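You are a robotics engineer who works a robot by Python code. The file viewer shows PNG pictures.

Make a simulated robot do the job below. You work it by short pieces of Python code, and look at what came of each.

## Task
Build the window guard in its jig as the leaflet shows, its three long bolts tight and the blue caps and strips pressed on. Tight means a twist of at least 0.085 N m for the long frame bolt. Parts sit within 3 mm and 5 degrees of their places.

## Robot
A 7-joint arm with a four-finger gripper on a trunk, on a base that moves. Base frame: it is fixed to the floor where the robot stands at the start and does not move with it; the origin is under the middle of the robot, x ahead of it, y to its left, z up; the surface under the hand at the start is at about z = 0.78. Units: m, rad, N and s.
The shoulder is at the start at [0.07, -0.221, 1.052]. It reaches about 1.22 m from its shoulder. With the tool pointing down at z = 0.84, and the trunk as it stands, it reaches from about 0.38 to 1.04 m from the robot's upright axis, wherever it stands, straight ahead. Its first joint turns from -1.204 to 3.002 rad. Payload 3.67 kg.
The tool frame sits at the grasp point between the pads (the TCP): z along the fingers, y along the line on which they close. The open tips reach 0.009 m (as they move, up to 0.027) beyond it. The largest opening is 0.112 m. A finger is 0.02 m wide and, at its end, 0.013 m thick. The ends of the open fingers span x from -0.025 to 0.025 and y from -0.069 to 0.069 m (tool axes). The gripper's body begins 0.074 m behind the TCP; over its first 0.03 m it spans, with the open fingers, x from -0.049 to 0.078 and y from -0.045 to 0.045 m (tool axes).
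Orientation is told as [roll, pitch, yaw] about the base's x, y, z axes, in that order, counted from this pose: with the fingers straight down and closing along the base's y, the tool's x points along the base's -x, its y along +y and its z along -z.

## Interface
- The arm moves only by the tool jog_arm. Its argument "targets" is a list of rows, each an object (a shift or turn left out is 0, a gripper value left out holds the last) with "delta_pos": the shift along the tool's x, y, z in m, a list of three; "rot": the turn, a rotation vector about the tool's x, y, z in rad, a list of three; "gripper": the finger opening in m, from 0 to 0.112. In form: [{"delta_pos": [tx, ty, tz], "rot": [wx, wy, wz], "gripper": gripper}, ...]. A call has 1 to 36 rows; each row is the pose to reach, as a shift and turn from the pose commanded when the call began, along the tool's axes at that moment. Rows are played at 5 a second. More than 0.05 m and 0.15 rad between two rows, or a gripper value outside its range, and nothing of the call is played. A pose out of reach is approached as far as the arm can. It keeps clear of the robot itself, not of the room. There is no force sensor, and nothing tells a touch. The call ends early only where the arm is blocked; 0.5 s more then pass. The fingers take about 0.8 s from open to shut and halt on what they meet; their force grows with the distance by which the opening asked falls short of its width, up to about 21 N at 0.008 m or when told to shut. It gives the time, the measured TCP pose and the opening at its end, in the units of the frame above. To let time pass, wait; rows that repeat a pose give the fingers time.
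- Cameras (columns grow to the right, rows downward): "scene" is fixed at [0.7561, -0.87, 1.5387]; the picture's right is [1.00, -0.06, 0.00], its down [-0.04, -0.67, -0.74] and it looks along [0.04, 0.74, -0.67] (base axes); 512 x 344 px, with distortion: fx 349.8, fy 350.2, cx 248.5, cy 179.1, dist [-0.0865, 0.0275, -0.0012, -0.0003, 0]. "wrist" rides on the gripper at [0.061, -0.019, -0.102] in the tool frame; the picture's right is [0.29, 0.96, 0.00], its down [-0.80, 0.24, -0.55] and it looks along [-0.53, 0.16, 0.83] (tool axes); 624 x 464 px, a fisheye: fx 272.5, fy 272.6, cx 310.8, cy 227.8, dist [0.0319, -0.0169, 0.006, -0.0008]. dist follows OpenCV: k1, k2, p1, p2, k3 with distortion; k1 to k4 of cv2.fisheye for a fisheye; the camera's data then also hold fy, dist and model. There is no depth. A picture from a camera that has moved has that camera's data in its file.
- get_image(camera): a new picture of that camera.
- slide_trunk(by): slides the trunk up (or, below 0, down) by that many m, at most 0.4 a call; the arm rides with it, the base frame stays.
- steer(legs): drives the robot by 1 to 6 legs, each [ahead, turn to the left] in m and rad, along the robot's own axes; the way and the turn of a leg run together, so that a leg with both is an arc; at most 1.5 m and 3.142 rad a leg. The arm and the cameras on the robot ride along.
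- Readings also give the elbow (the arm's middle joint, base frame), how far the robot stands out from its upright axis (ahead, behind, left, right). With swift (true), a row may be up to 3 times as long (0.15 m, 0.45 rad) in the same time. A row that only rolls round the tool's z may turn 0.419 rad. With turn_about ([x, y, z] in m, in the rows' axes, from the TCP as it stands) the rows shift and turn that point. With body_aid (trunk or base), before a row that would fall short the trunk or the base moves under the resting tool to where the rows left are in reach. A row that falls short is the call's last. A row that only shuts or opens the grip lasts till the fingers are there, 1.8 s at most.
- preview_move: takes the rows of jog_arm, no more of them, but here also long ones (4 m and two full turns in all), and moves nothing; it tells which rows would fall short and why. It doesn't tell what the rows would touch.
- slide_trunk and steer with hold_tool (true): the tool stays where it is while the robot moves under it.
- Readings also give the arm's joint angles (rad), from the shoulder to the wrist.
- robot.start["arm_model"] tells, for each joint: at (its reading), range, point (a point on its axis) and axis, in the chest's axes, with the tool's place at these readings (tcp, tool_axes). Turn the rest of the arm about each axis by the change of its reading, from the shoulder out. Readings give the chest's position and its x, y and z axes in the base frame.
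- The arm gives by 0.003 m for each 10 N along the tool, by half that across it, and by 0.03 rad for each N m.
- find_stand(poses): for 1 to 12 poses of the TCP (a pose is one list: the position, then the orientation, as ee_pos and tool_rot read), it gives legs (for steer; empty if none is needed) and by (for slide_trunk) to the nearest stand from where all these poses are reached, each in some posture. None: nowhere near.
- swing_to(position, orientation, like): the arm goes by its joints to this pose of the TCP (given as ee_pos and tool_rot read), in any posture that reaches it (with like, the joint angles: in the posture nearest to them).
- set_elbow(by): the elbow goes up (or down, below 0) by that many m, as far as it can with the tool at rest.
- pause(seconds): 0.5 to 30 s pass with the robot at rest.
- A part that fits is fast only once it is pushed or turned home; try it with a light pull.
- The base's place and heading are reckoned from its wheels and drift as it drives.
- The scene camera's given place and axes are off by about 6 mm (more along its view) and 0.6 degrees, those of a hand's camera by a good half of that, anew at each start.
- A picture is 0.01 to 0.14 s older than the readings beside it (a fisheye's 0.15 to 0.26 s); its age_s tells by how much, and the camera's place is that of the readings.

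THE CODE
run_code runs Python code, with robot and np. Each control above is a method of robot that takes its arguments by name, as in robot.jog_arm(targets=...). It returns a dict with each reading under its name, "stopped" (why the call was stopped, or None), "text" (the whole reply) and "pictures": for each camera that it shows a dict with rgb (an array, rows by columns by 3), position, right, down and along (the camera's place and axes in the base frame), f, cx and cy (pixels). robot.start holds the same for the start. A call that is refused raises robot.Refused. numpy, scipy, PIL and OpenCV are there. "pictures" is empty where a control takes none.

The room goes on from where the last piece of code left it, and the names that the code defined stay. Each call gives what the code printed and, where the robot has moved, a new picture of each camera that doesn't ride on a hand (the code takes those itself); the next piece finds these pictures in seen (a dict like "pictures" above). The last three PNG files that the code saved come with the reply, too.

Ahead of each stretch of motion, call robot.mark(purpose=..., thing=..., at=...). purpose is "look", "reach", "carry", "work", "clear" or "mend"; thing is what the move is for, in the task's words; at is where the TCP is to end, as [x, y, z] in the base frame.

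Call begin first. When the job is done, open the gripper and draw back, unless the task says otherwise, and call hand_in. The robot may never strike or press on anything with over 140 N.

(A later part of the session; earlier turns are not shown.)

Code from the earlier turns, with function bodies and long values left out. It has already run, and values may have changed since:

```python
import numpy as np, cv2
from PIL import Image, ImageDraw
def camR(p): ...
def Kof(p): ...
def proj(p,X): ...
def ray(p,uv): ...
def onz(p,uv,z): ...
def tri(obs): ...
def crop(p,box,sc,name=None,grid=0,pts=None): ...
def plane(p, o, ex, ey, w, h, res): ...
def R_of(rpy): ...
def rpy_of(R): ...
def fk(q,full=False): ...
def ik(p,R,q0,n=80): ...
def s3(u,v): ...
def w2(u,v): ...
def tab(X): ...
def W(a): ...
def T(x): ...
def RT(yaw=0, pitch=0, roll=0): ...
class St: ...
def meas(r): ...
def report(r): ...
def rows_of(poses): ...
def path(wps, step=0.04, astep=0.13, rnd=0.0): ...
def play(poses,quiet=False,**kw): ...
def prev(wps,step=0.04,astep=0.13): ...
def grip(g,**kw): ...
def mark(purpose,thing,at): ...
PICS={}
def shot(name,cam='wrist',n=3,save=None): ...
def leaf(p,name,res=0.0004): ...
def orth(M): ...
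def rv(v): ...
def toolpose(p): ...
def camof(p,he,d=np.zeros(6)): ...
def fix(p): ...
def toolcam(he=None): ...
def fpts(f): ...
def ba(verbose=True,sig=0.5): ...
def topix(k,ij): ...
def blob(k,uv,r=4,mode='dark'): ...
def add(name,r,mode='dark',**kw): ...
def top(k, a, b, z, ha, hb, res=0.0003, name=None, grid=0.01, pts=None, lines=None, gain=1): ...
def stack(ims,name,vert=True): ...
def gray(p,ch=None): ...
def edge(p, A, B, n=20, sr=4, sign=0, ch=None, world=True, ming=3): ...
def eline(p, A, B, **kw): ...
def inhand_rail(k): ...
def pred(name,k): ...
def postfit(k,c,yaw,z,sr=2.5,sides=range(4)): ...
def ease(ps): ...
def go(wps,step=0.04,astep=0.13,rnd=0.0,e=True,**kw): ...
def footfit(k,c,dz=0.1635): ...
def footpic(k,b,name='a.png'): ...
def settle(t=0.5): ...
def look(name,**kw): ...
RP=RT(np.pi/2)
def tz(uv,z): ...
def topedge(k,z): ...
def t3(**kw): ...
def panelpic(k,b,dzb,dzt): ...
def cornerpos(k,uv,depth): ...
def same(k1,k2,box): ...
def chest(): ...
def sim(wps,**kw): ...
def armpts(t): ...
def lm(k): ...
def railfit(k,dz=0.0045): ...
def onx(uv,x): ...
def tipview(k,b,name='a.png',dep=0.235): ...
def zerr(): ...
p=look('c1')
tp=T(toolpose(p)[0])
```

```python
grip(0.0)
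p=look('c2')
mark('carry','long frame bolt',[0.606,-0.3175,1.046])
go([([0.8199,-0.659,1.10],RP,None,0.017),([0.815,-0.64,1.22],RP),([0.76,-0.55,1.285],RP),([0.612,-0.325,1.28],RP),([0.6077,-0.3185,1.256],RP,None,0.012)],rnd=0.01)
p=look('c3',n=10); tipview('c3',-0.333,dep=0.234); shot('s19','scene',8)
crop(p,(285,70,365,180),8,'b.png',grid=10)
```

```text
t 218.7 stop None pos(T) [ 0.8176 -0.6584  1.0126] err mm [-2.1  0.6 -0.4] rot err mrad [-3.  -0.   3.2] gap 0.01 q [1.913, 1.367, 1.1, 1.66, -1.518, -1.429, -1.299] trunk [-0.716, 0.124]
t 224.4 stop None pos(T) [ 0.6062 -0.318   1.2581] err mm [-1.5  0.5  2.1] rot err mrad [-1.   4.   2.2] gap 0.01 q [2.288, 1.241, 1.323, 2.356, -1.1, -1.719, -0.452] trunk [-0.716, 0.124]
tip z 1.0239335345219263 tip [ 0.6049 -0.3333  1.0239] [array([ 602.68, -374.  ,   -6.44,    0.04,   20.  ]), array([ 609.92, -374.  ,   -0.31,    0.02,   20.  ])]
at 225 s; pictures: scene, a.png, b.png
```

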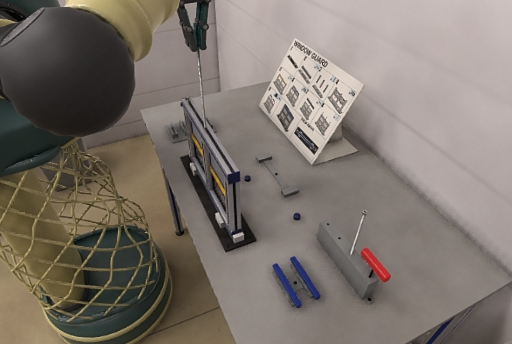

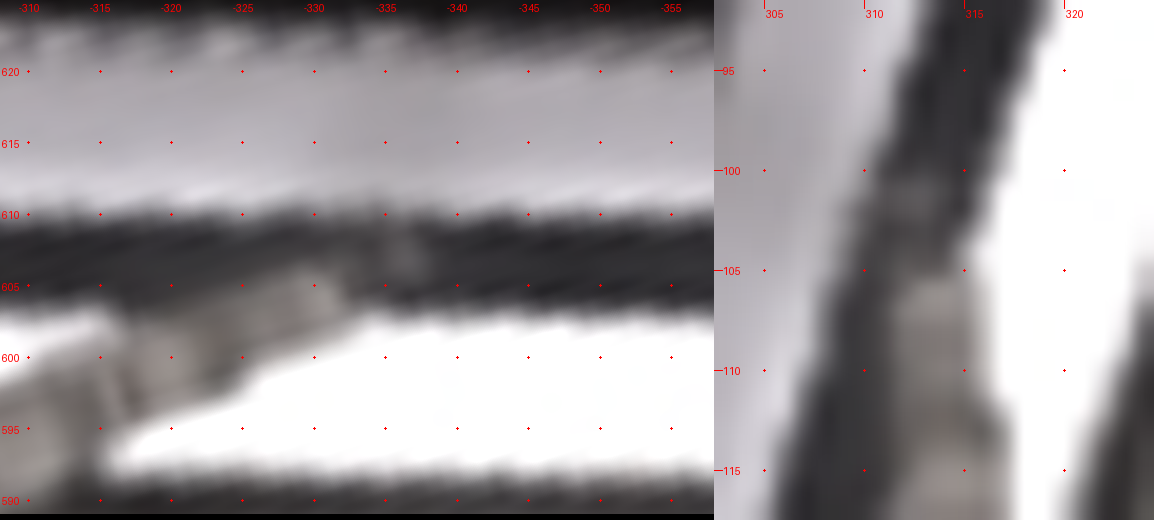

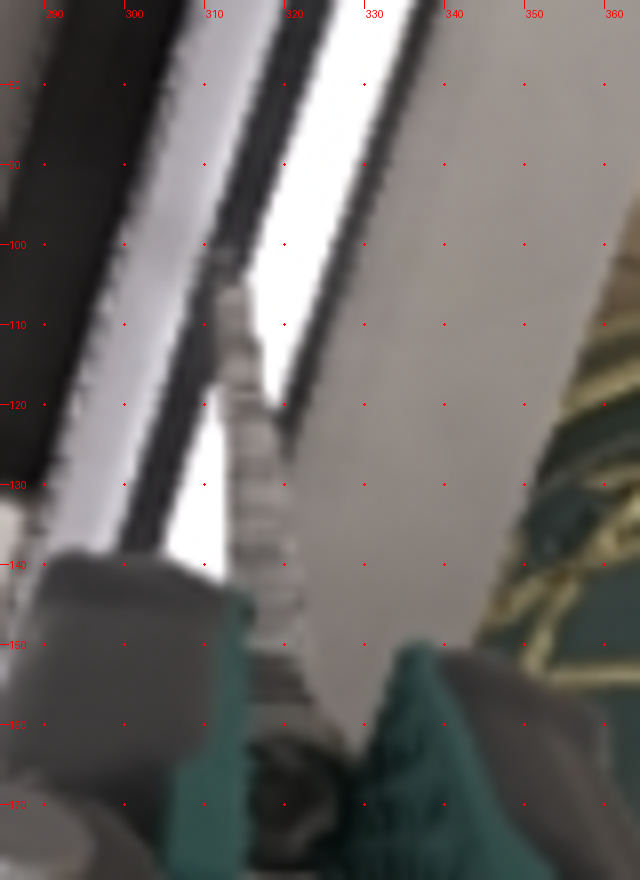

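```python
TIP=(313.4,106.3)
go([([0.6077+0.0014,-0.3185-0.0024,1.2525],RP,None,0.006)])
p=look('c4',n=10); tipview('c4',-0.333,dep=0.234)
```

```text
t 225.5 stop None pos(T) [ 0.6078 -0.3198  1.2535] err mm [-1.3  1.1  1. ] rot err mrad [1.  4.  2.2] gap 0.01 q [2.283, 1.246, 1.318, 2.356, -1.108, -1.716, -0.457] trunk [-0.716, 0.124]
tip z 1.0198698745676487 tip [ 0.6061 -0.3344  1.0199] [array([ 602.56, -374.  ,   -3.63,    0.04,   20.  ]), array([ 609.81, -374.  ,    0.03,    0.02,   20.  ])]
at 226 s; pictures: scene, a.png
```

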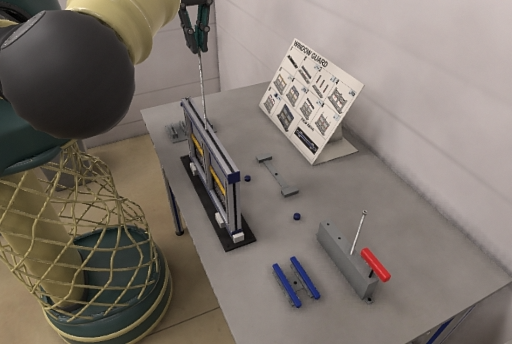

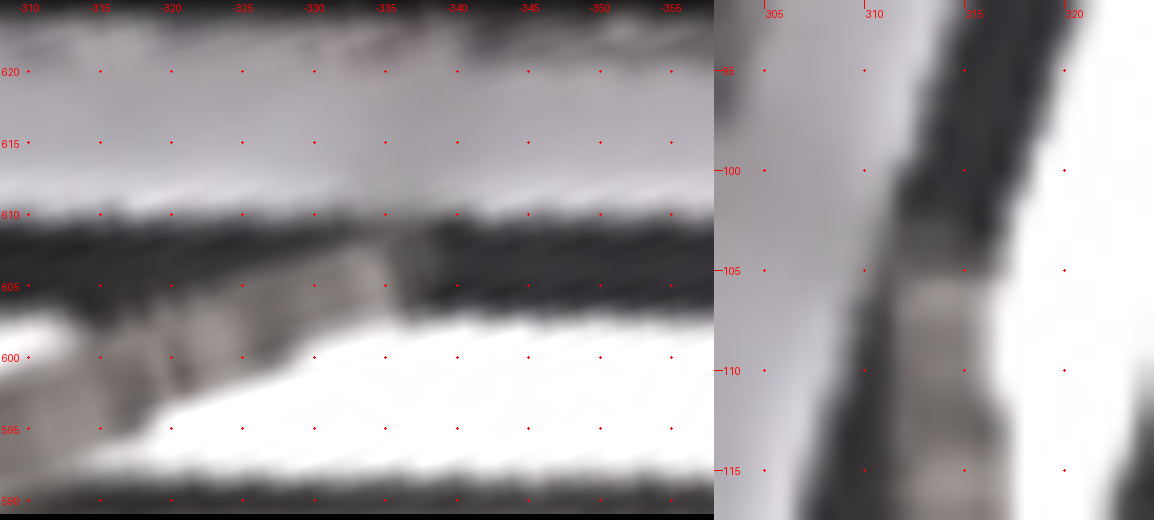

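```python
def feed(a,b0,b1,zc,zend):
    # zc: TCP height at which the tip meets the rail's top
    go([([a,b0,zc-0.007],RP,None,0.004)])
    if zerr()>0.003: return False
    go([([a-0.0003,b0+0.0003,zc-0.024],RP,None,0.008),([a-0.0005,b0+0.0005,zc-0.038],RP,None,0.005)])
    if zerr()>0.003: return False
    go([([0.6078,b1,zend+0.014],RP,None,0.017),([0.6078,b1,zend],RP,None,0.004)])
    return zerr()<0.003
ok=feed(0.6091,-0.3215,-0.3178,1.2505,1.045); print(ok)
p=look('c5',save='w.png')
```

```text
t 226.9 stop None pos(T) [ 0.6076 -0.32    1.2442] err mm [-1.5  1.5  0.7] rot err mrad [-1.   4.   2.2] gap 0.01 q [2.276, 1.251, 1.307, 2.367, -1.124, -1.705, -0.457] trunk [-0.716, 0.124]
t 228.6 stop None pos(T) [ 0.607  -0.3224  1.2129] err mm [-1.6 -1.4  0.4] rot err mrad [-1.   4.   2.2] gap 0.01 q [2.217, 1.272, 1.304, 2.395, -1.183, -1.676, -0.454] trunk [-0.716, 0.124]
t 231.8 stop None pos(T) [ 0.6063 -0.3177  1.0459] err mm [-1.5  0.1  0.9] rot err mrad [-1.   4.   2.2] gap 0.01 q [2.007, 1.286, 1.103, 2.471, -1.532, -1.452, -0.419] trunk [-0.716, 0.124]
True
at 232 s; pictures: scene, w.png
```

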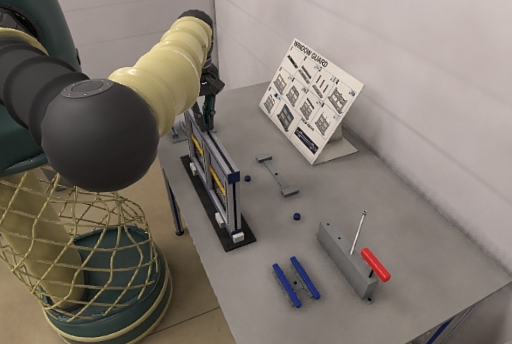

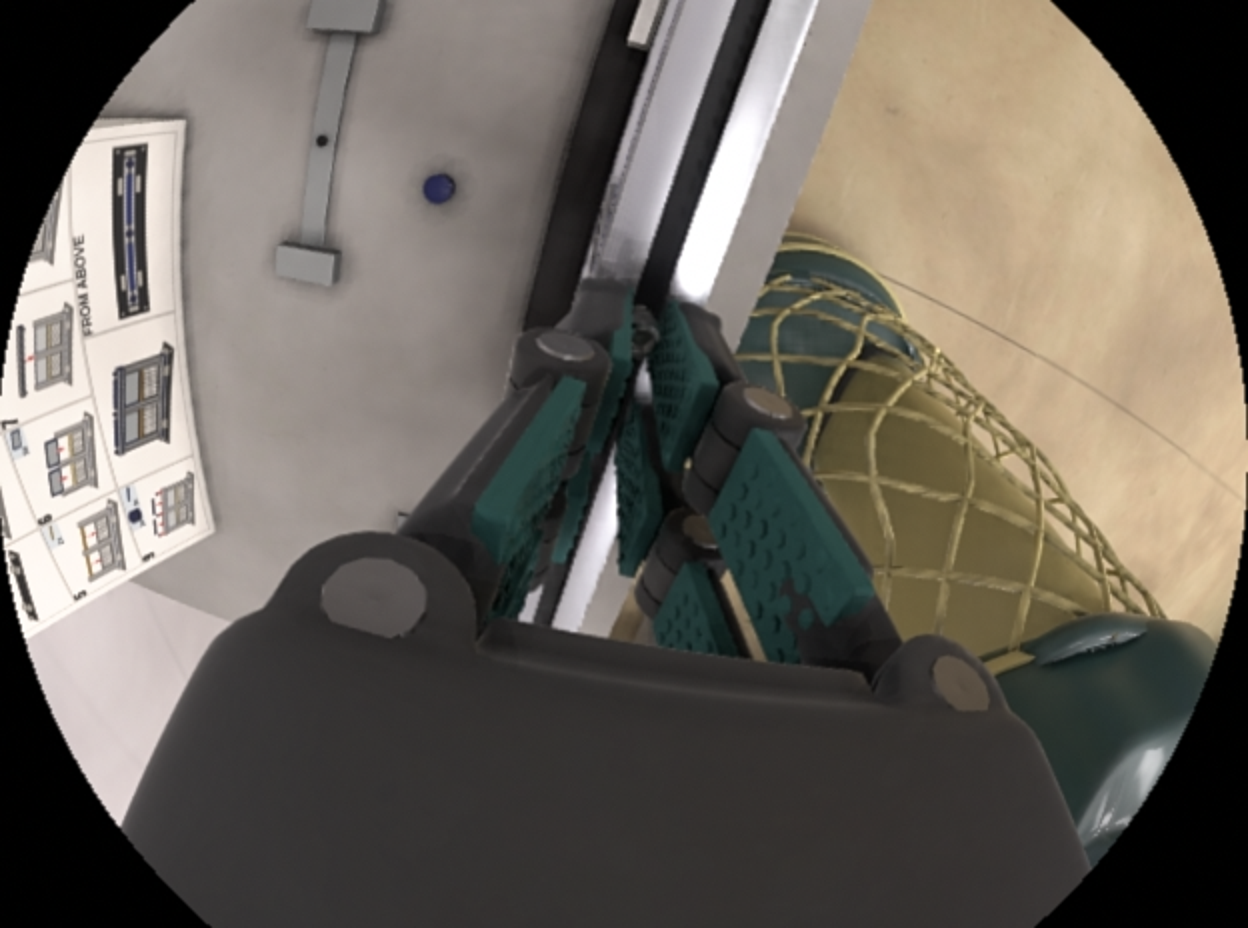

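```python
mark('clear','long frame bolt',[0.607,-0.318,1.09])
grip(0.026,quiet=True)
p=look('c6')
mark('reach','long frame bolt',[0.8175,-0.709,1.014])
go([([0.608,-0.3178,1.075],RP,0.026,0.02),([0.63,-0.36,1.09],RP,0.026,0.03),([0.81,-0.69,1.07],RP,0.026,0.045),([0.8197,-0.7095,1.045],RP,0.026,0.03),([0.8197,-0.7095,1.013],RP,0.024,0.015)],rnd=0.006)
p=look('d1')
stack([crop(PICS['c6'],(295,135,345,195),12,grid=10),crop(p,(295,135,345,195),12,grid=10)],'b.png',False)
crop(p,(0,0,624,464),2,'w.png')
sh=same('c1','d1',(305,150,332,182)); print(sh)
if np.abs(sh[0]).max()<=4:
    grip(0.0)
    mark('carry','long frame bolt',[0.6066,-0.488,1.046])
    go([([0.8199,-0.7095,1.10],RP,None,0.017),([0.815,-0.70,1.22],RP),([0.76,-0.65,1.28],RP),([0.614,-0.497,1.278],RP),([0.6082,-0.4895,1.2555],RP,None,0.012)],rnd=0.01)
    p=look('d3',n=10); tipview('d3',-0.504,dep=0.234)
```

```text
t 238.4 stop None pos(T) [ 0.8168 -0.7104  1.0125] err mm [-2.9 -0.9 -0.5] rot err mrad [-3.  -1.   4.2] gap 0.0235 q [1.983, 1.372, 1.03, 1.585, -1.503, -1.435, -1.386] trunk [-0.716, 0.124]
(array([1, 3]), 0.92)
t 239.4 stop None pos(T) [ 0.8171 -0.7116  1.0133] err mm [-2.6 -2.1  0.3] rot err mrad [-3.   1.   2.2] gap 0.0101 q [1.977, 1.374, 1.028, 1.573, -1.496, -1.429, -1.4] trunk [-0.716, 0.124]
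t 244.4 stop None pos(T) [ 0.6075 -0.4903  1.2561] err mm [-0.7 -0.8  0.6] rot err mrad [-3.  -1.   4.2] gap 0.0101 q [2.367, 1.538, 1.262, 2.231, -1.239, -1.936, -0.822] trunk [-0.716, 0.124]
tip z 1.0223449890314313 tip [ 0.6072 -0.5047  1.0223] [array([ 601.06, -545.  , -108.83,    0.55,    5.  ]), array([ 609.46, -545.  ,  -69.23,    0.24,    7.  ])]
at 245 s; pictures: scene, b.png, w.png, a.png
```

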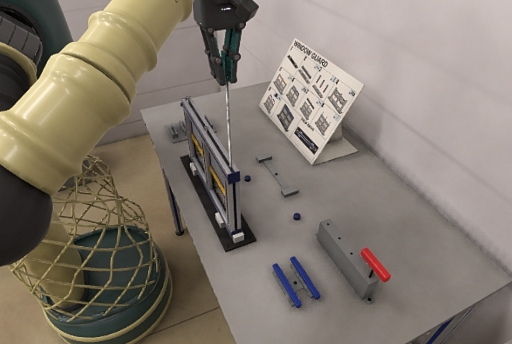

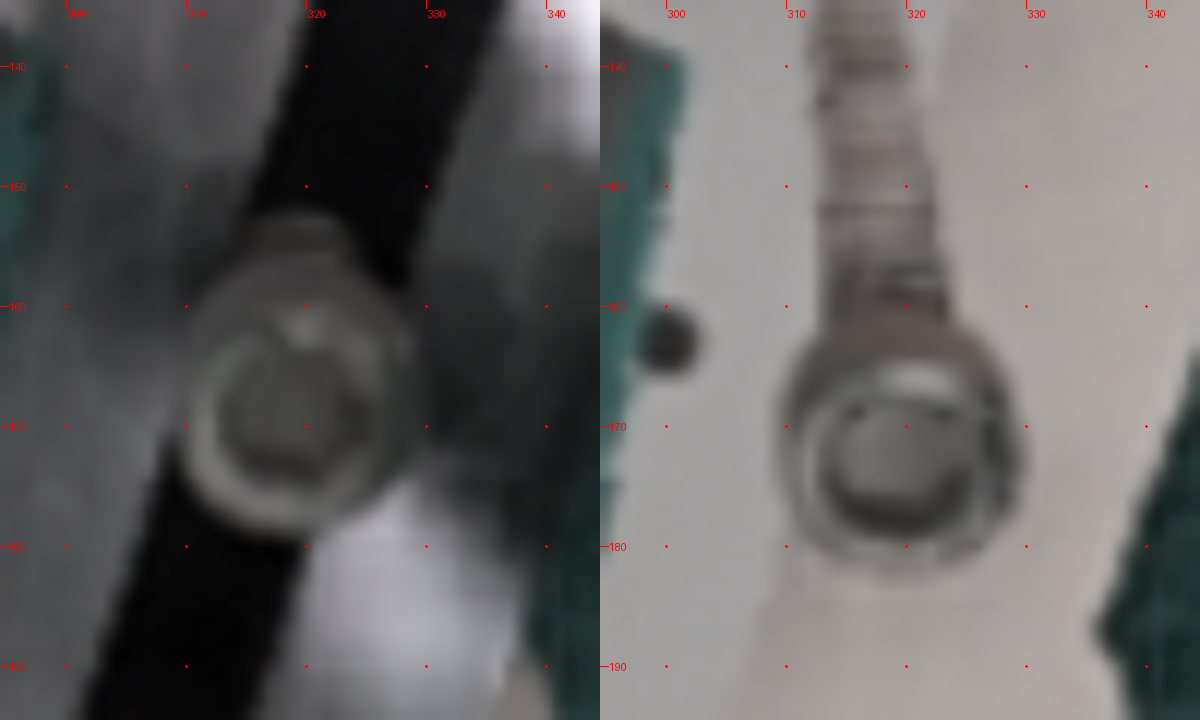

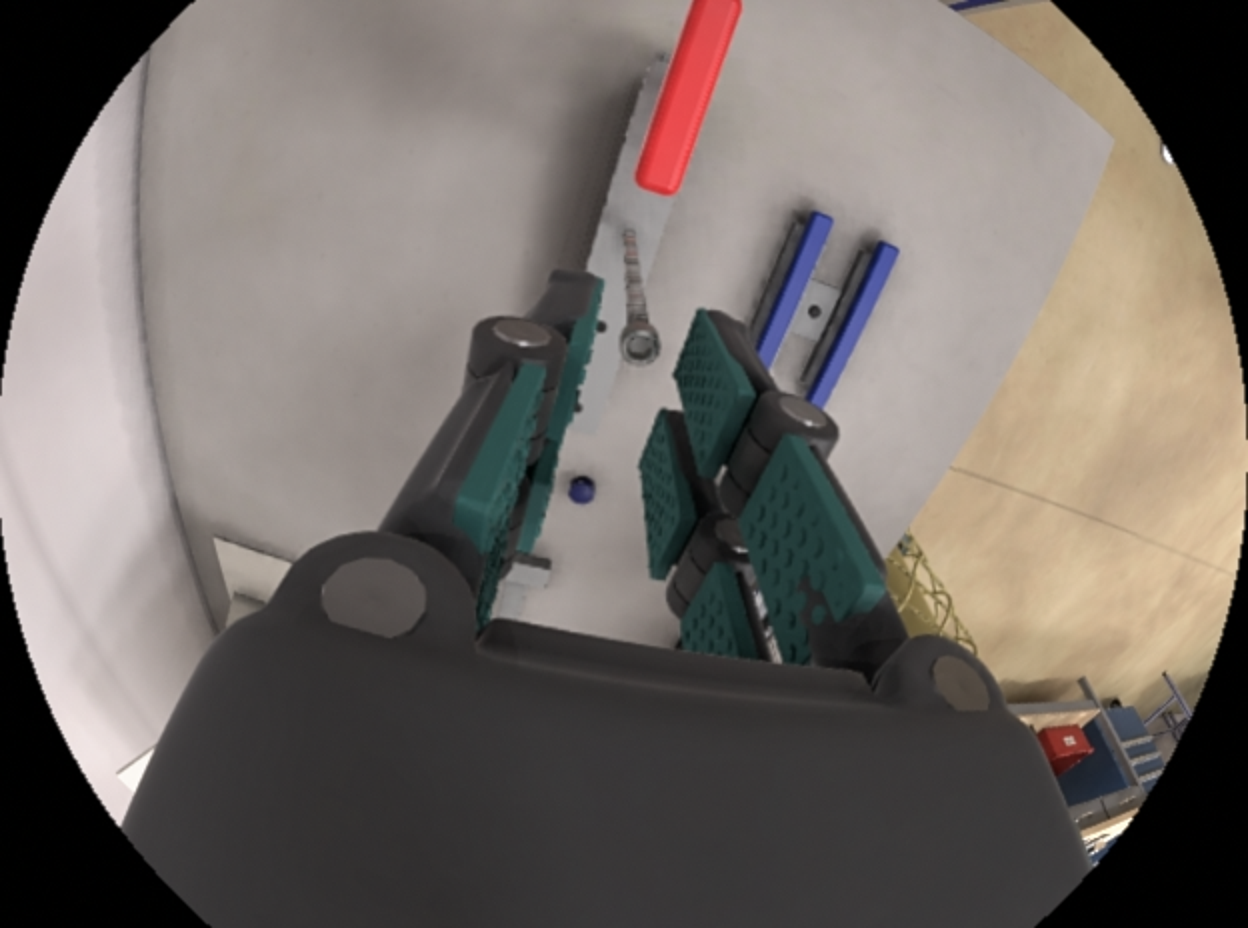

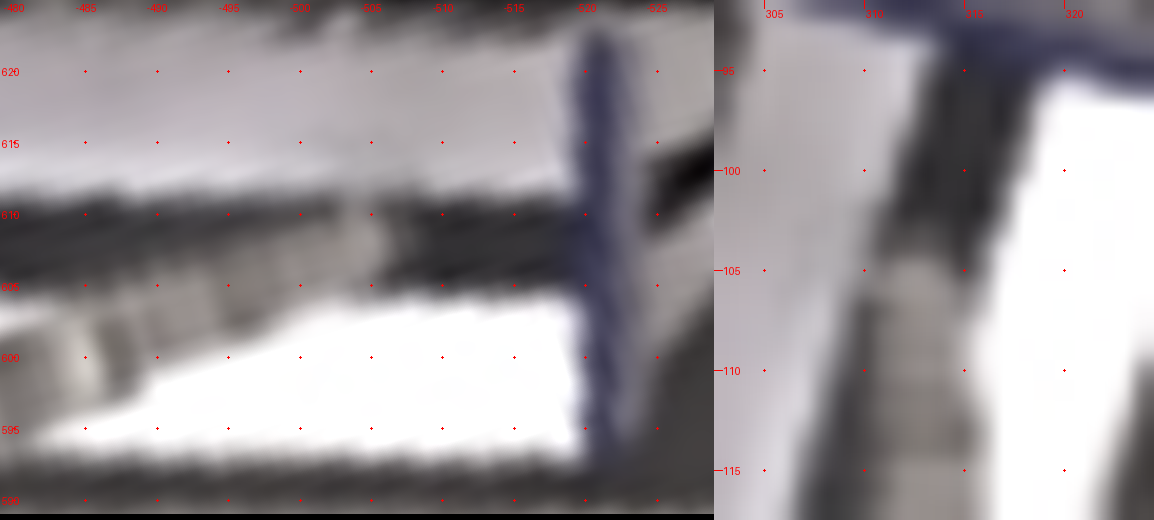

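```python
ok=feed(0.608,-0.4896,-0.489,1.2505,1.045); print(ok)
p=look('d5',save='w.png')
print(t3(m4=(73.5,247),m6=(56.5,264),r1=(79.5,258),s1=(375.5,264)))
stack([top(k,0.82,-0.795,0.906,0.025,0.065,res=0.00012,grid=0.005) for k in ('d1','s1','r1')],'a.png')
```

```text
t 246.2 stop None pos(T) [ 0.6066 -0.4899  1.2454] err mm [-1.4 -0.3  1.9] rot err mrad [-3.  -1.   4.2] gap 0.0101 q [2.358, 1.548, 1.25, 2.241, -1.257, -1.92, -0.827] trunk [-0.716, 0.124]
t 247.9 stop None pos(T) [ 0.6062 -0.4902  1.2136] err mm [-1.3 -1.1  1.1] rot err mrad [-3.  -1.   4.2] gap 0.0101 q [2.332, 1.574, 1.216, 2.271, -1.304, -1.881, -0.834] trunk [-0.716, 0.124]
t 250.9 stop None pos(T) [ 0.6069 -0.4892  1.046 ] err mm [-0.9 -0.2  1. ] rot err mrad [-3.  -1.   4.2] gap 0.0101 q [2.162, 1.651, 1.004, 2.337, -1.588, -1.621, -0.874] trunk [-0.716, 0.124]
True
(array([ 0.8196, -0.7937,  0.8965]), [array([-0.8, -0.3]), array([-0.1,  0.2]), array([1.9, 1.3]), array([-1.6, -0.5])])
at 251 s; pictures: scene, w.png, a.png
```

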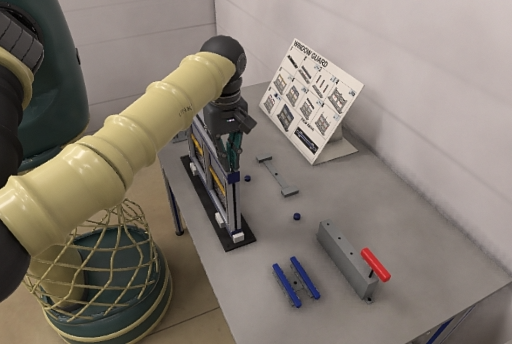

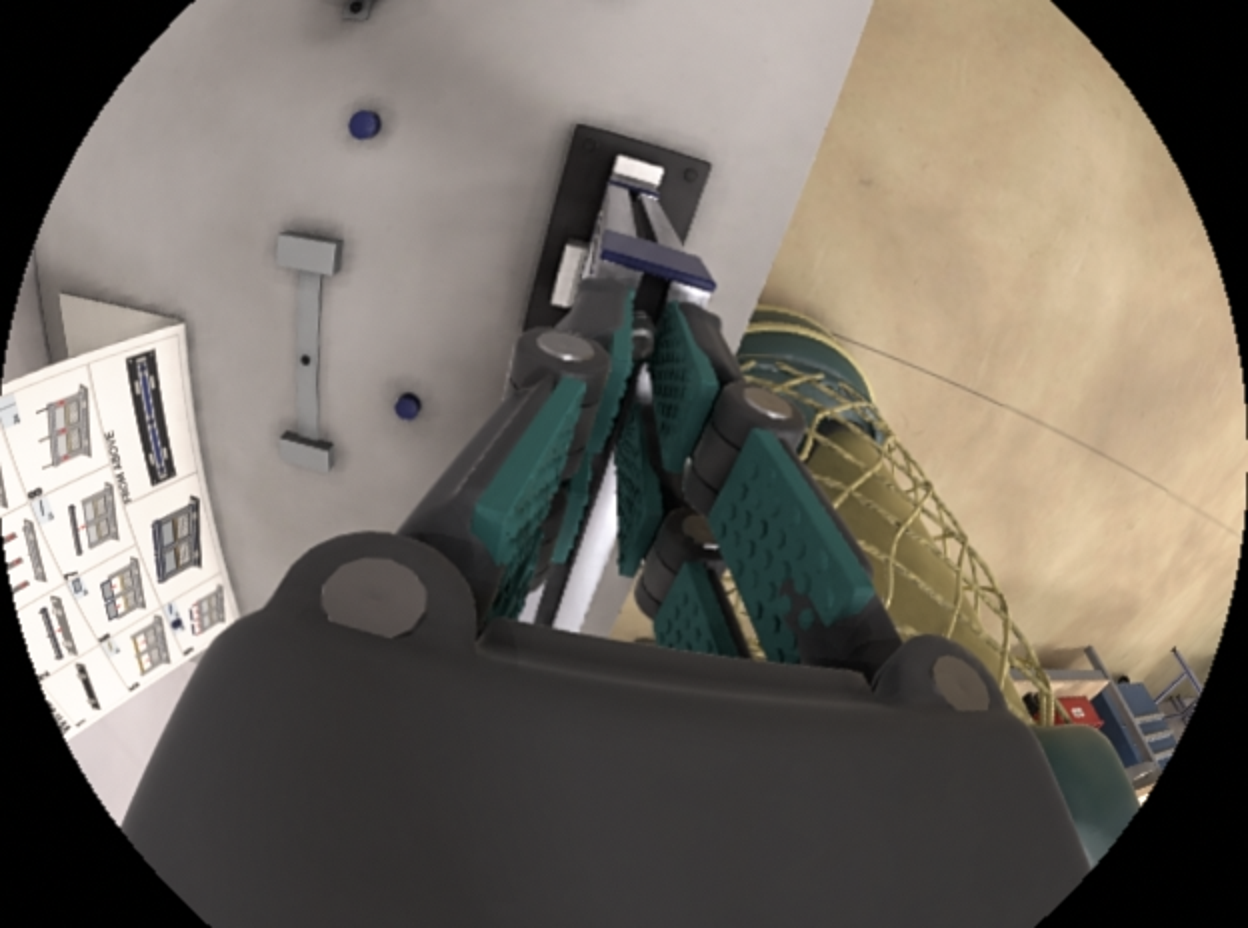

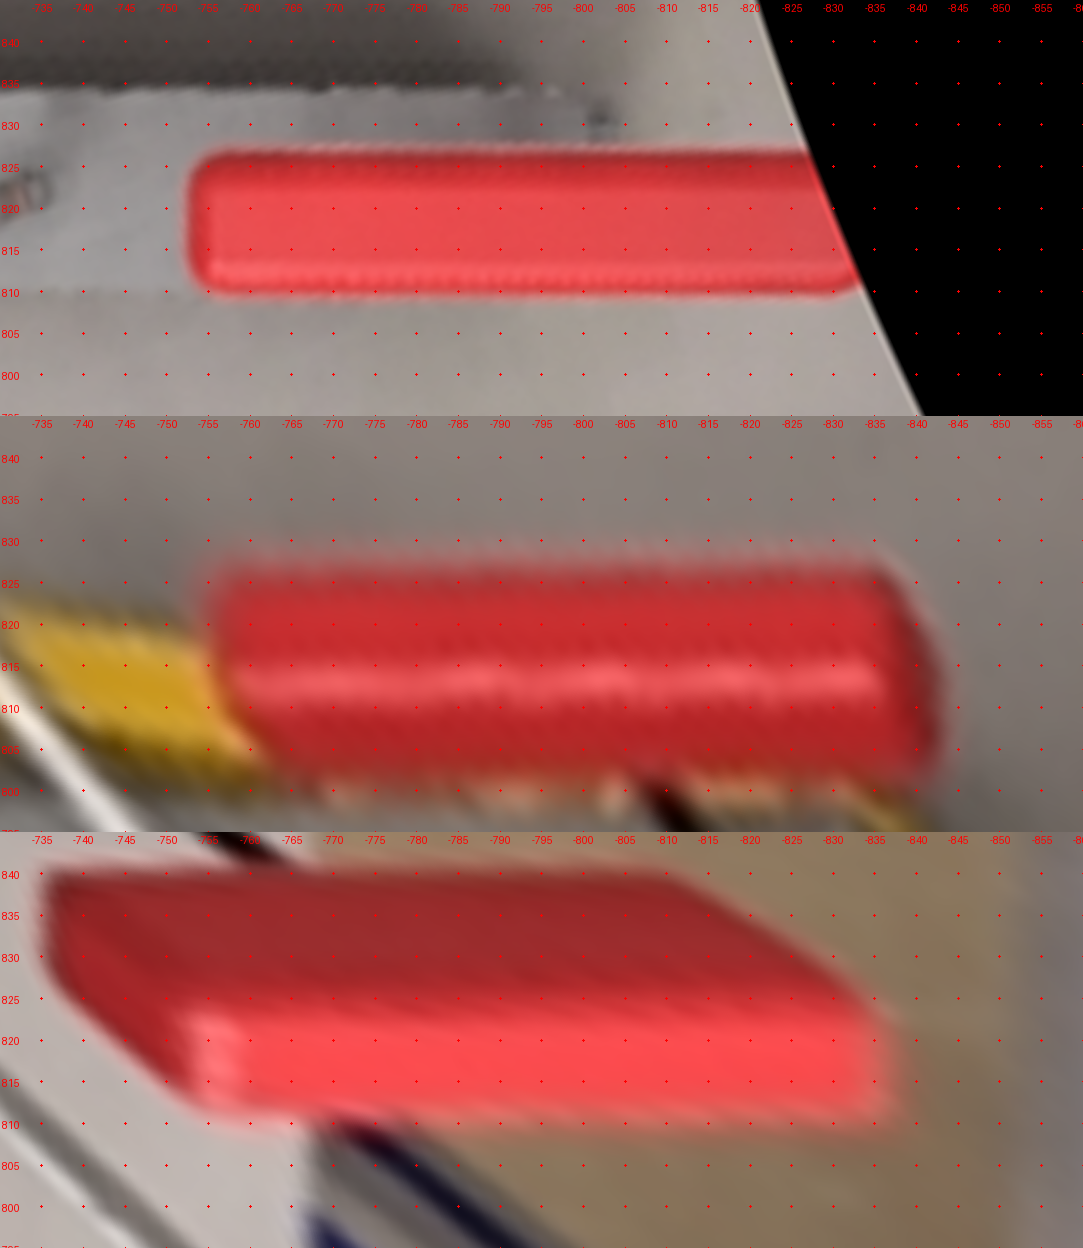

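```python
mark('clear','long frame bolt',[0.607,-0.489,1.09])
grip(0.026,quiet=True)
p=look('d6')
mark('reach','hex key',[0.8178,-0.794,0.909])
wp=[([0.608,-0.489,1.075],RP,0.026,0.02),([0.635,-0.525,1.085],RP,0.04,0.03),([0.805,-0.775,1.01],RP,0.04,0.045),([0.8197,-0.7935,0.975],RP,0.04,0.03),([0.8197,-0.7935,0.945],RP,0.04,0.02)]
sim(wp+[([0.8197,-0.7935,0.909],RP)])
go(wp,rnd=0.006)
p=look('k1',save='w.png')
stack([top('k1',0.82,-0.78,0.906,0.02,0.075,res=0.00011,grid=0.005),top('k1',0.82,-0.72,0.8435,0.025,0.11,res=0.00016,grid=0.01)],'a.png')
```

```text
q [ 1.8904  1.3224  0.8746  1.354  -1.4046 -1.2135 -1.596 ] elbow [ 0.369  -0.7459  1.2927] forearm clearance {'postL': np.float64(0.37), 'postM': np.float64(0.27), 'postR': np.float64(0.237), 'bolt1': np.float64(0.157), 'bolt2': np.float64(0.121), 'bolt3': np.float64(0.093)}
t 257.2 stop None pos(T) [ 0.8194 -0.7929  0.944 ] err mm [-0.3  0.6 -1. ] rot err mrad [-3.  -3.   4.2] gap 0.0397 q [1.932, 1.354, 0.942, 1.415, -1.466, -1.309, -1.546] trunk [-0.716, 0.124]
at 258 s; pictures: scene, w.png, a.png
```

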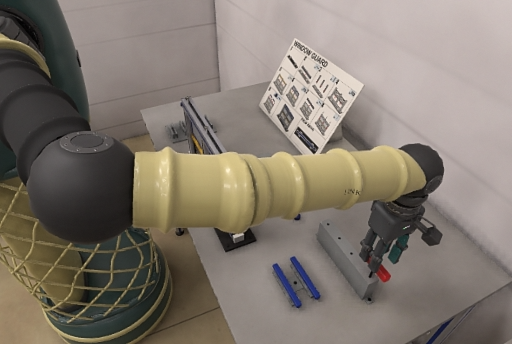

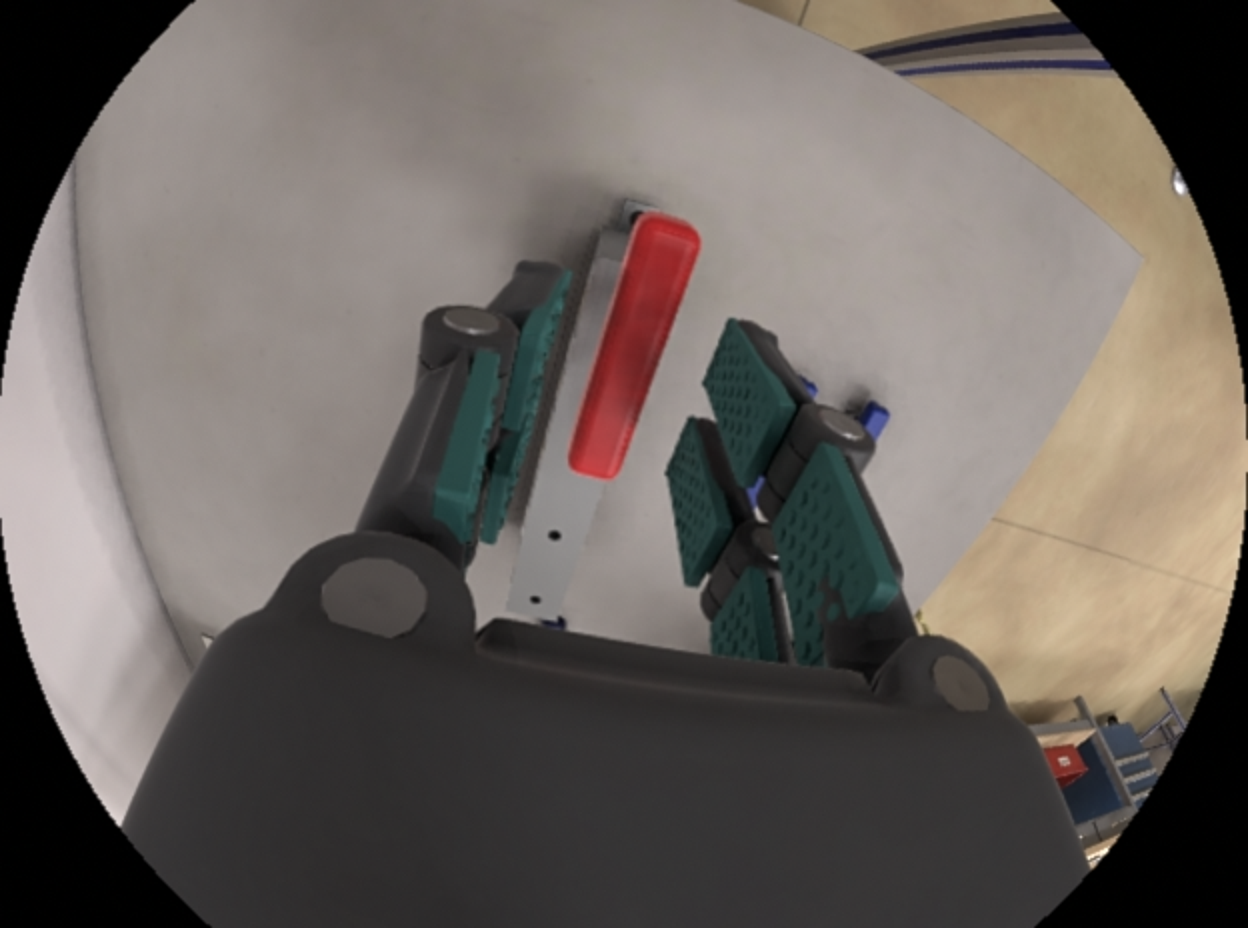

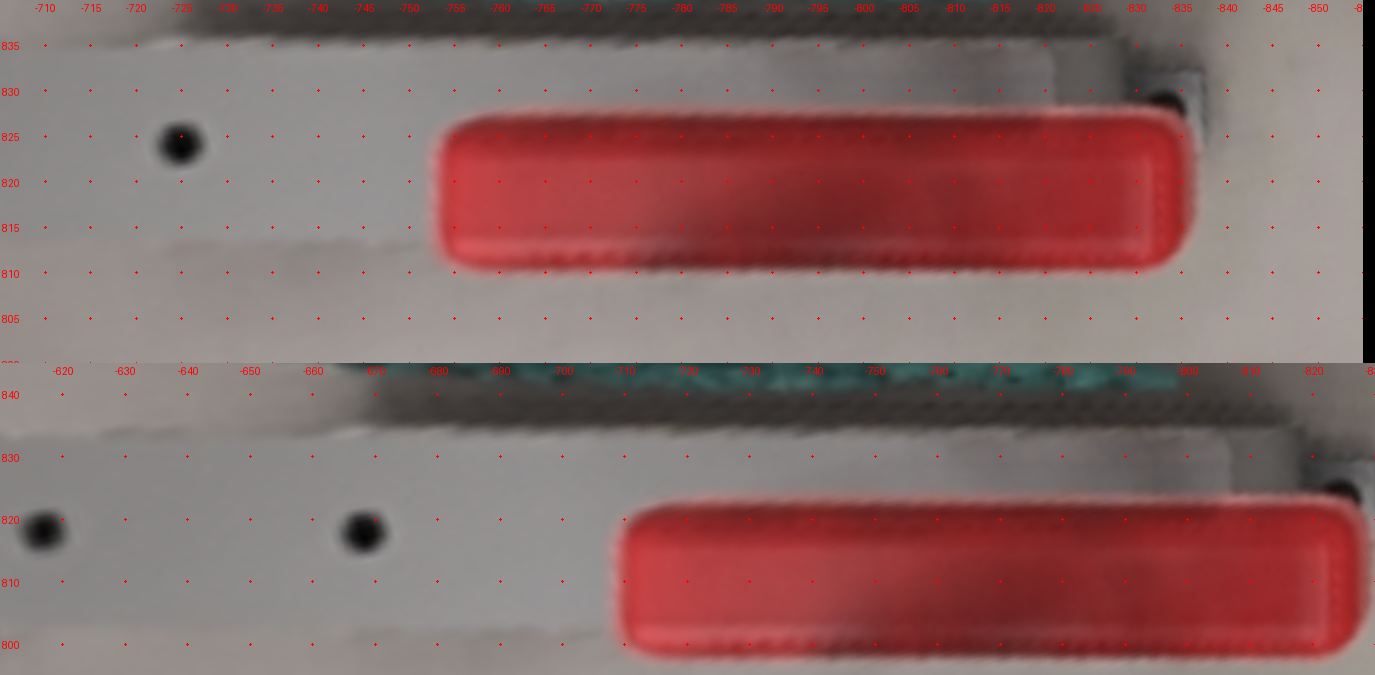

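```python
go([([0.8192,-0.7937,0.909],RP,0.034,0.015)])
p=look('k2')
print(T(toolpose(p)[0]))
top('k2',0.82,-0.79,0.906,0.02,0.06,res=0.0001,grid=0.005,name='a.png')
```

```text
t 259.5 stop None pos(T) [ 0.8182 -0.7926  0.9102] err mm [-1.   1.1  1.2] rot err mrad [-3.  -3.   4.2] gap 0.034 q [1.894, 1.342, 0.913, 1.405, -1.454, -1.244, -1.548] trunk [-0.716, 0.124]
[ 0.8184 -0.7925  0.9104]
at 260 s; pictures: scene, a.png
```

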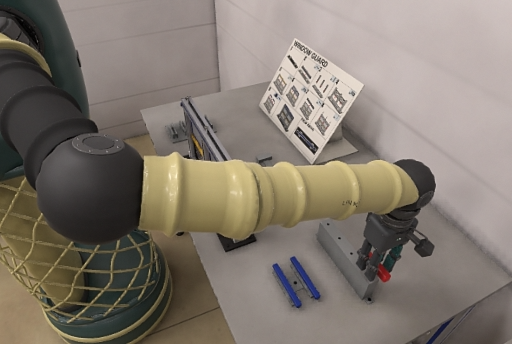

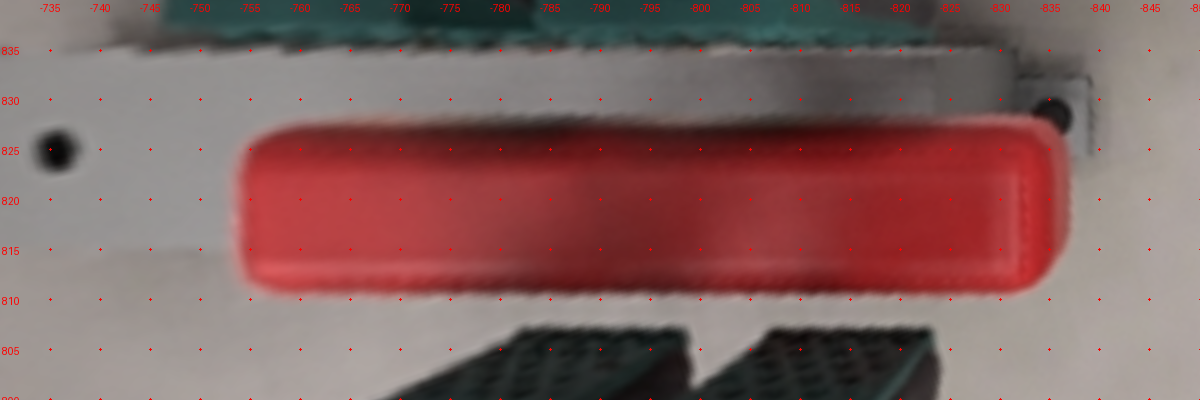

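```python
play([[W([0.8192,-0.7950,0.909]),RP,0.026],[W([0.8192,-0.7950,0.909]),RP,0.022],[W([0.8192,-0.7950,0.909]),RP,0.0]])
p=look('k3',save='b.png'); print(T(toolpose(p)[0])); KEYHOME=(St.p.copy(),St.R.copy())
top('k3',0.82,-0.79,0.906,0.02,0.06,res=0.0001,grid=0.005,name='a.png')
```

```text
t 260.9 stop None pos(T) [ 0.8184 -0.7944  0.9105] err mm [-0.8  0.6  1.5] rot err mrad [-1.  -3.   2.2] gap 0.0181 q [1.892, 1.34, 0.911, 1.4, -1.45, -1.241, -1.555] trunk [-0.716, 0.124]
[ 0.8181 -0.7947  0.9105]
at 261 s; pictures: scene, b.png, a.png
```

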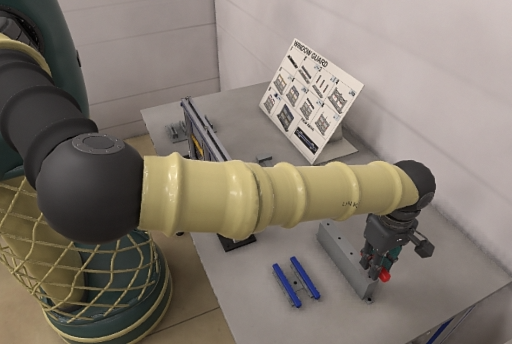

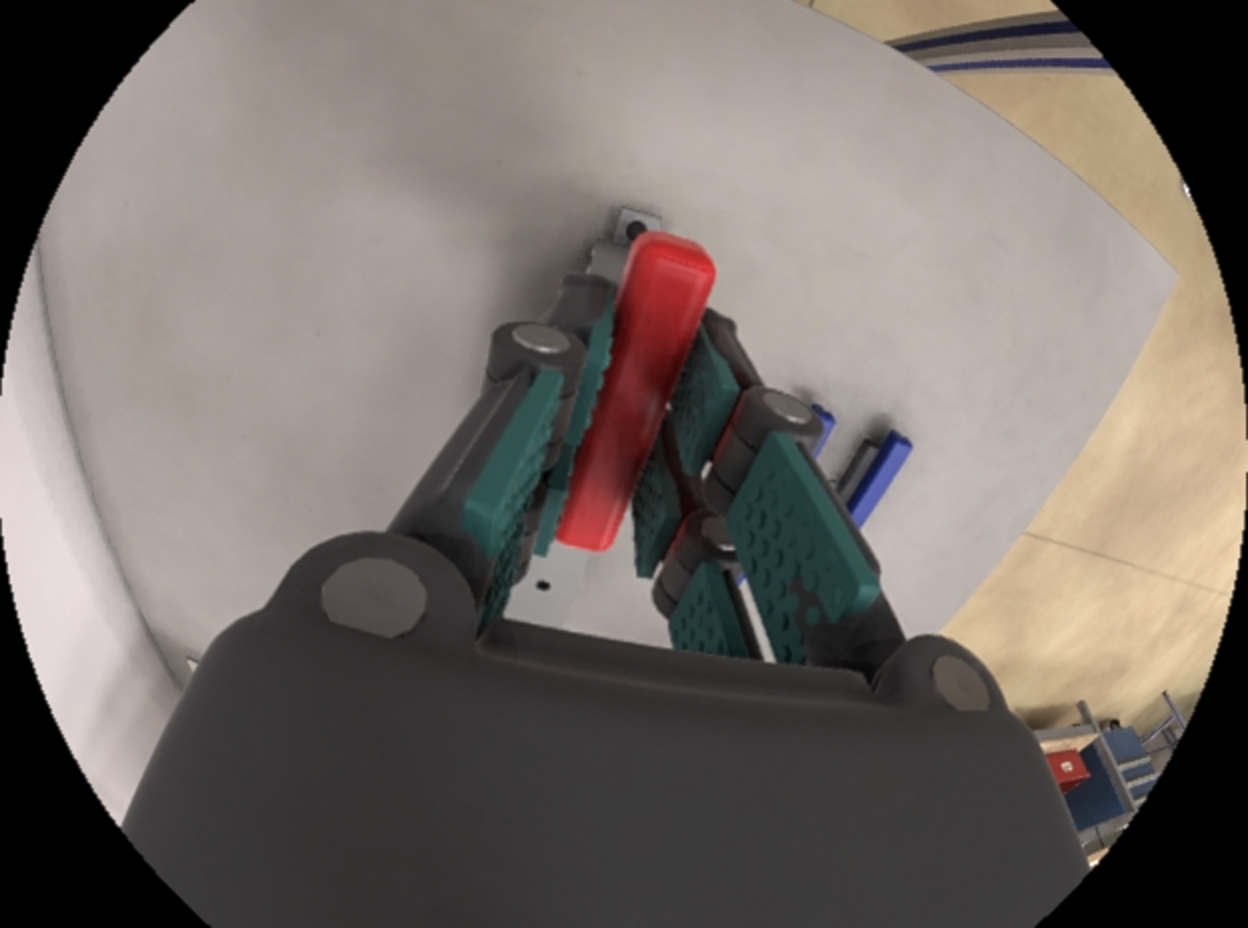

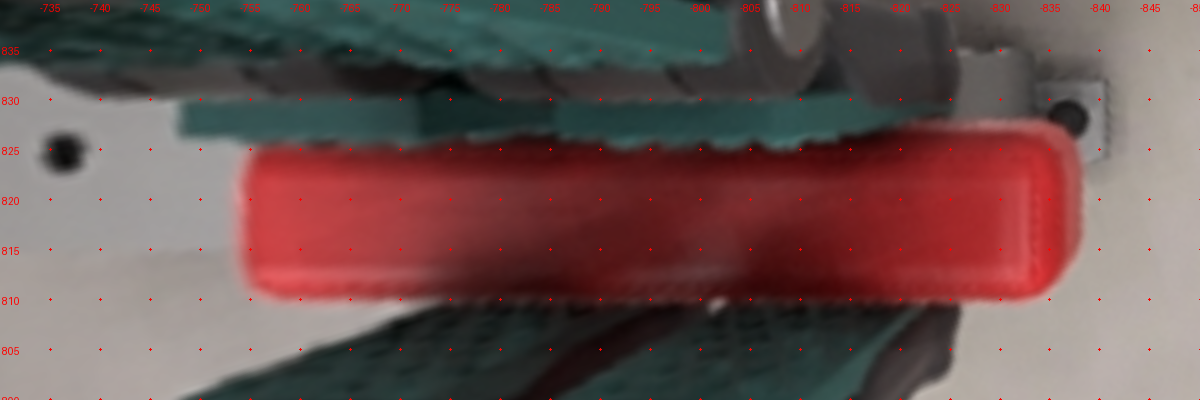

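```python
mark('carry','hex key',[0.6068,-0.5042,1.13])
Y0=np.radians(200)
wp=[([0.8195,-0.795,0.99],RP,None,0.016),([0.81,-0.78,1.12],RT(np.radians(120))),([0.74,-0.68,1.215],RT(np.radians(155))),([0.6082,-0.5045,1.215],RT(Y0)),([0.6082,-0.5045,1.20],RT(Y0),None,0.015)]
prev(wp)
go(wp,rnd=0.008,astep=0.14)
p=look('k4',n=6,save='w.png'); shot('s20','scene',10)
tp=T(toolpose(p)[0]); print(tp)
stack([crop(PICS['s20'],(205,85,260,190),9,grid=10,pts=[W([tp[0],tp[1],tp[2]-d]) for d in (0.03,0.08,0.09,0.1,0.11,0.12,0.13)]+[W([0.6068,-0.5042,1.025])]),crop(p,(280,90,350,170),11,grid=10)],'a.png',False)
```

```text
every row is in reach
t 267.3 stop None pos(T) [ 0.6051 -0.503   1.1993] err mm [-3.1  1.5 -0.7] rot err mrad [ 5.1 -2.4  2.5] gap 0.0181 q [2.389, 1.607, 1.138, 2.262, -1.337, -1.878, -2.794] trunk [-0.716, 0.124]
[ 0.606  -0.5034  1.1993]
at 268 s; pictures: scene, w.png, a.png
```

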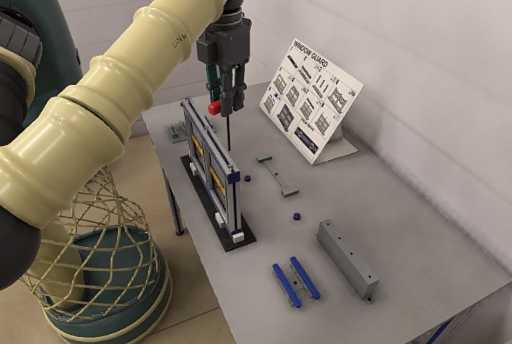

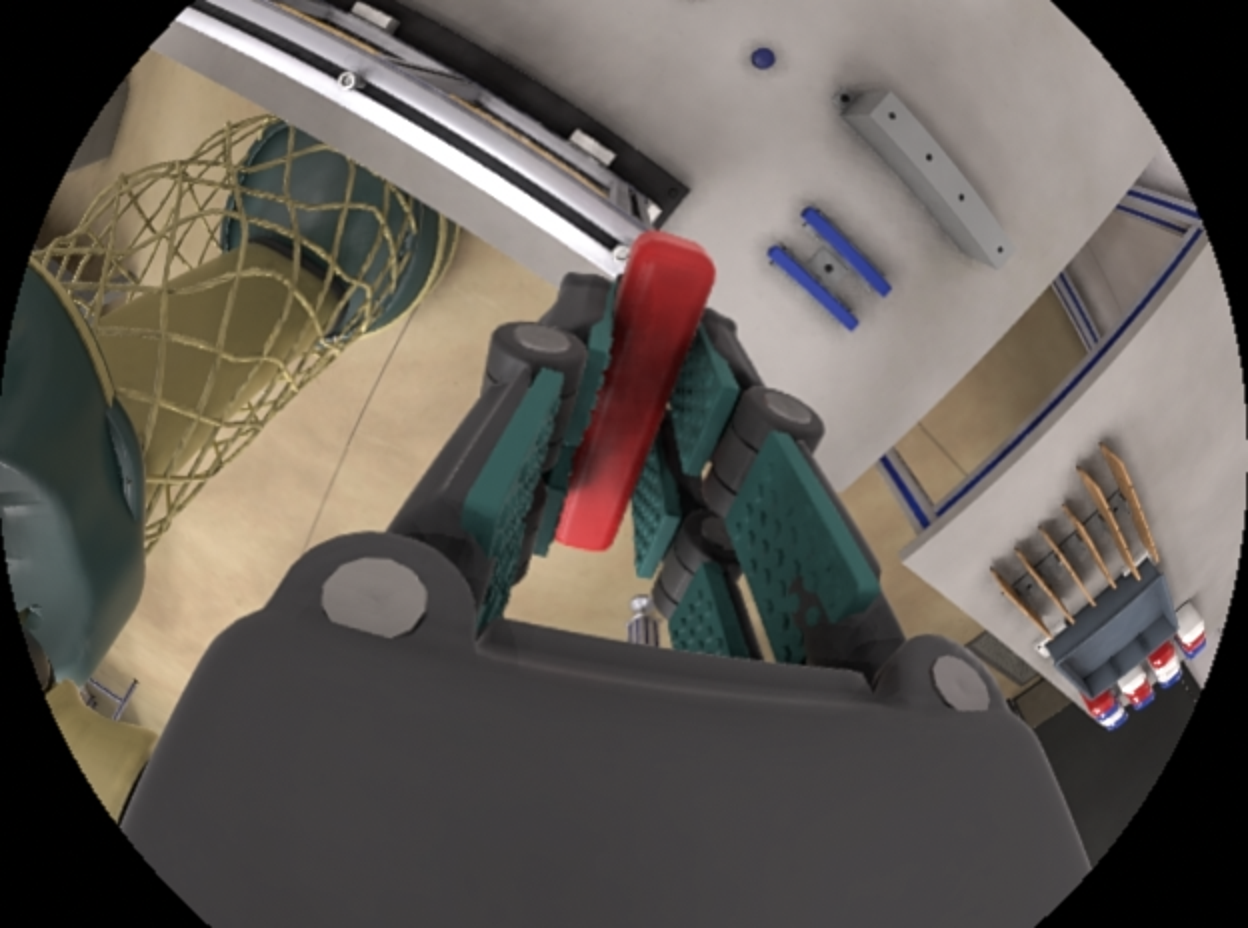

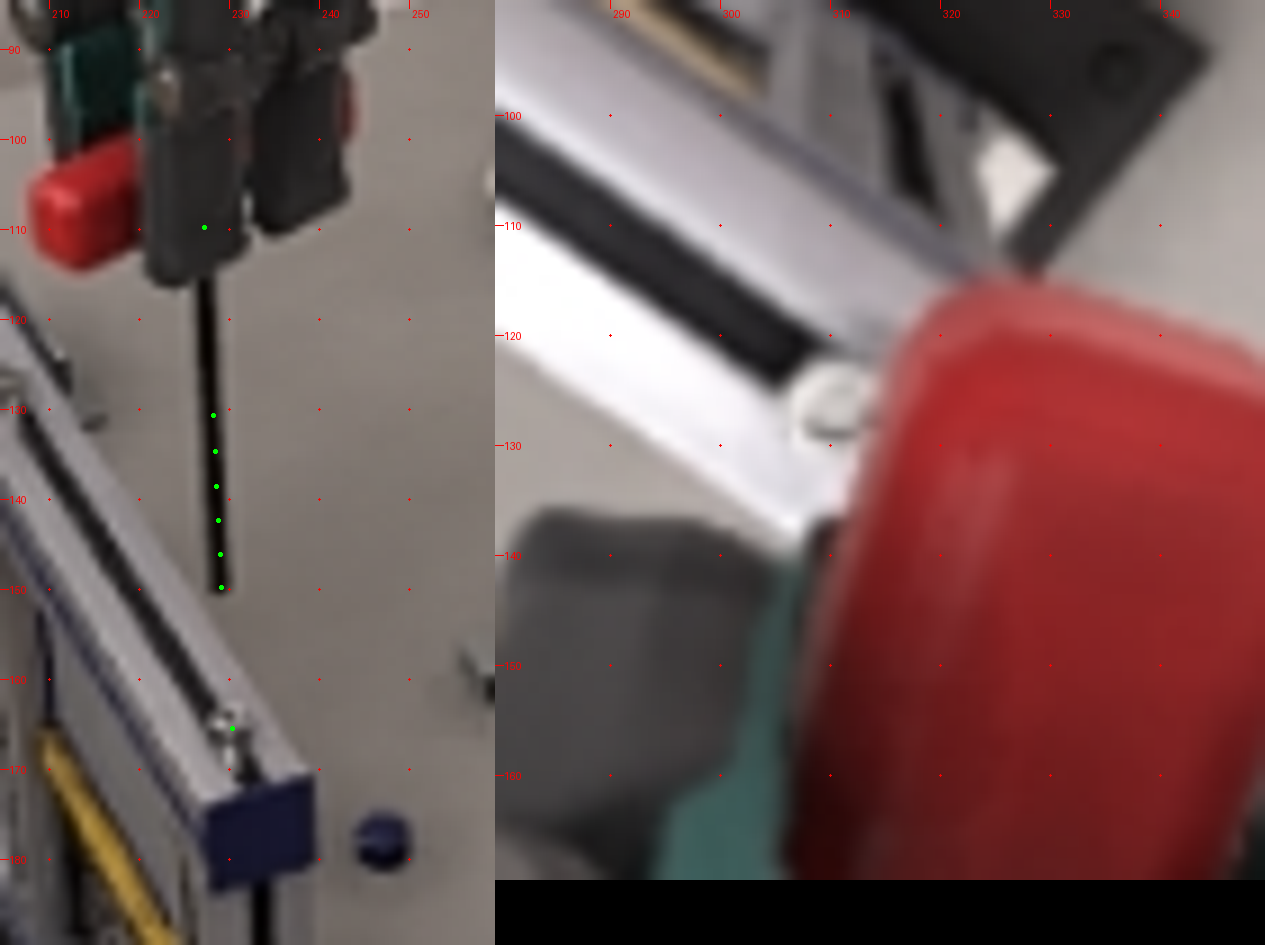

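```python
tc=toolcam(); KD=0.1305
print('axis px',proj(tc,[[0,0,KD],[0,0,KD-0.002],[0.0027,0,KD-0.002],[0,-0.0027,KD-0.002]]))
p=PICS['k4']
def tipw(k):
    t,R=toolpose(PICS[k]); return T(t+R@np.array([0,0,KD]))
print('tip',tipw('k4'))
for k,uv in (('b8',(319.6,168.2)),('c6',(318.8,170.3))): print(k,[T(onz(PICS[k],uv,z)) for z in (1.024,1.026)])
stack([top('k4',0.607,-0.503,1.0255,0.015,0.015,res=0.00005,grid=0.005),top('k4',0.607,-0.3335,1.0255,0.015,0.015,res=0.00005,grid=0.005)],'a.png',False)
stack([top(k,0.607,b,1.0255,0.012,0.012,res=0.00005,grid=0.005) for k,b in (('b8',-0.1635),('c6',-0.3335),('d6',-0.504))],'b.png',False)
im=crop(p,(300,128,322,150),35,grid=5); Image.fromarray((255*(np.array(im)/255.)**0.6).astype(np.uint8)).save('c.png')
```

```text
axis px [[310.2346 138.2847]
 [310.2418 138.8781]
 [311.1375 135.9984]
 [307.2312 138.0319]]
tip [ 0.6062 -0.5027  1.0688]
b8 [array([ 0.6058, -0.162 ,  1.024 ]), array([ 0.6061, -0.1627,  1.026 ])]
c6 [array([ 0.6064, -0.3318,  1.024 ]), array([ 0.6067, -0.3326,  1.026 ])]
at 268 s; pictures: a.png, b.png, c.png
```

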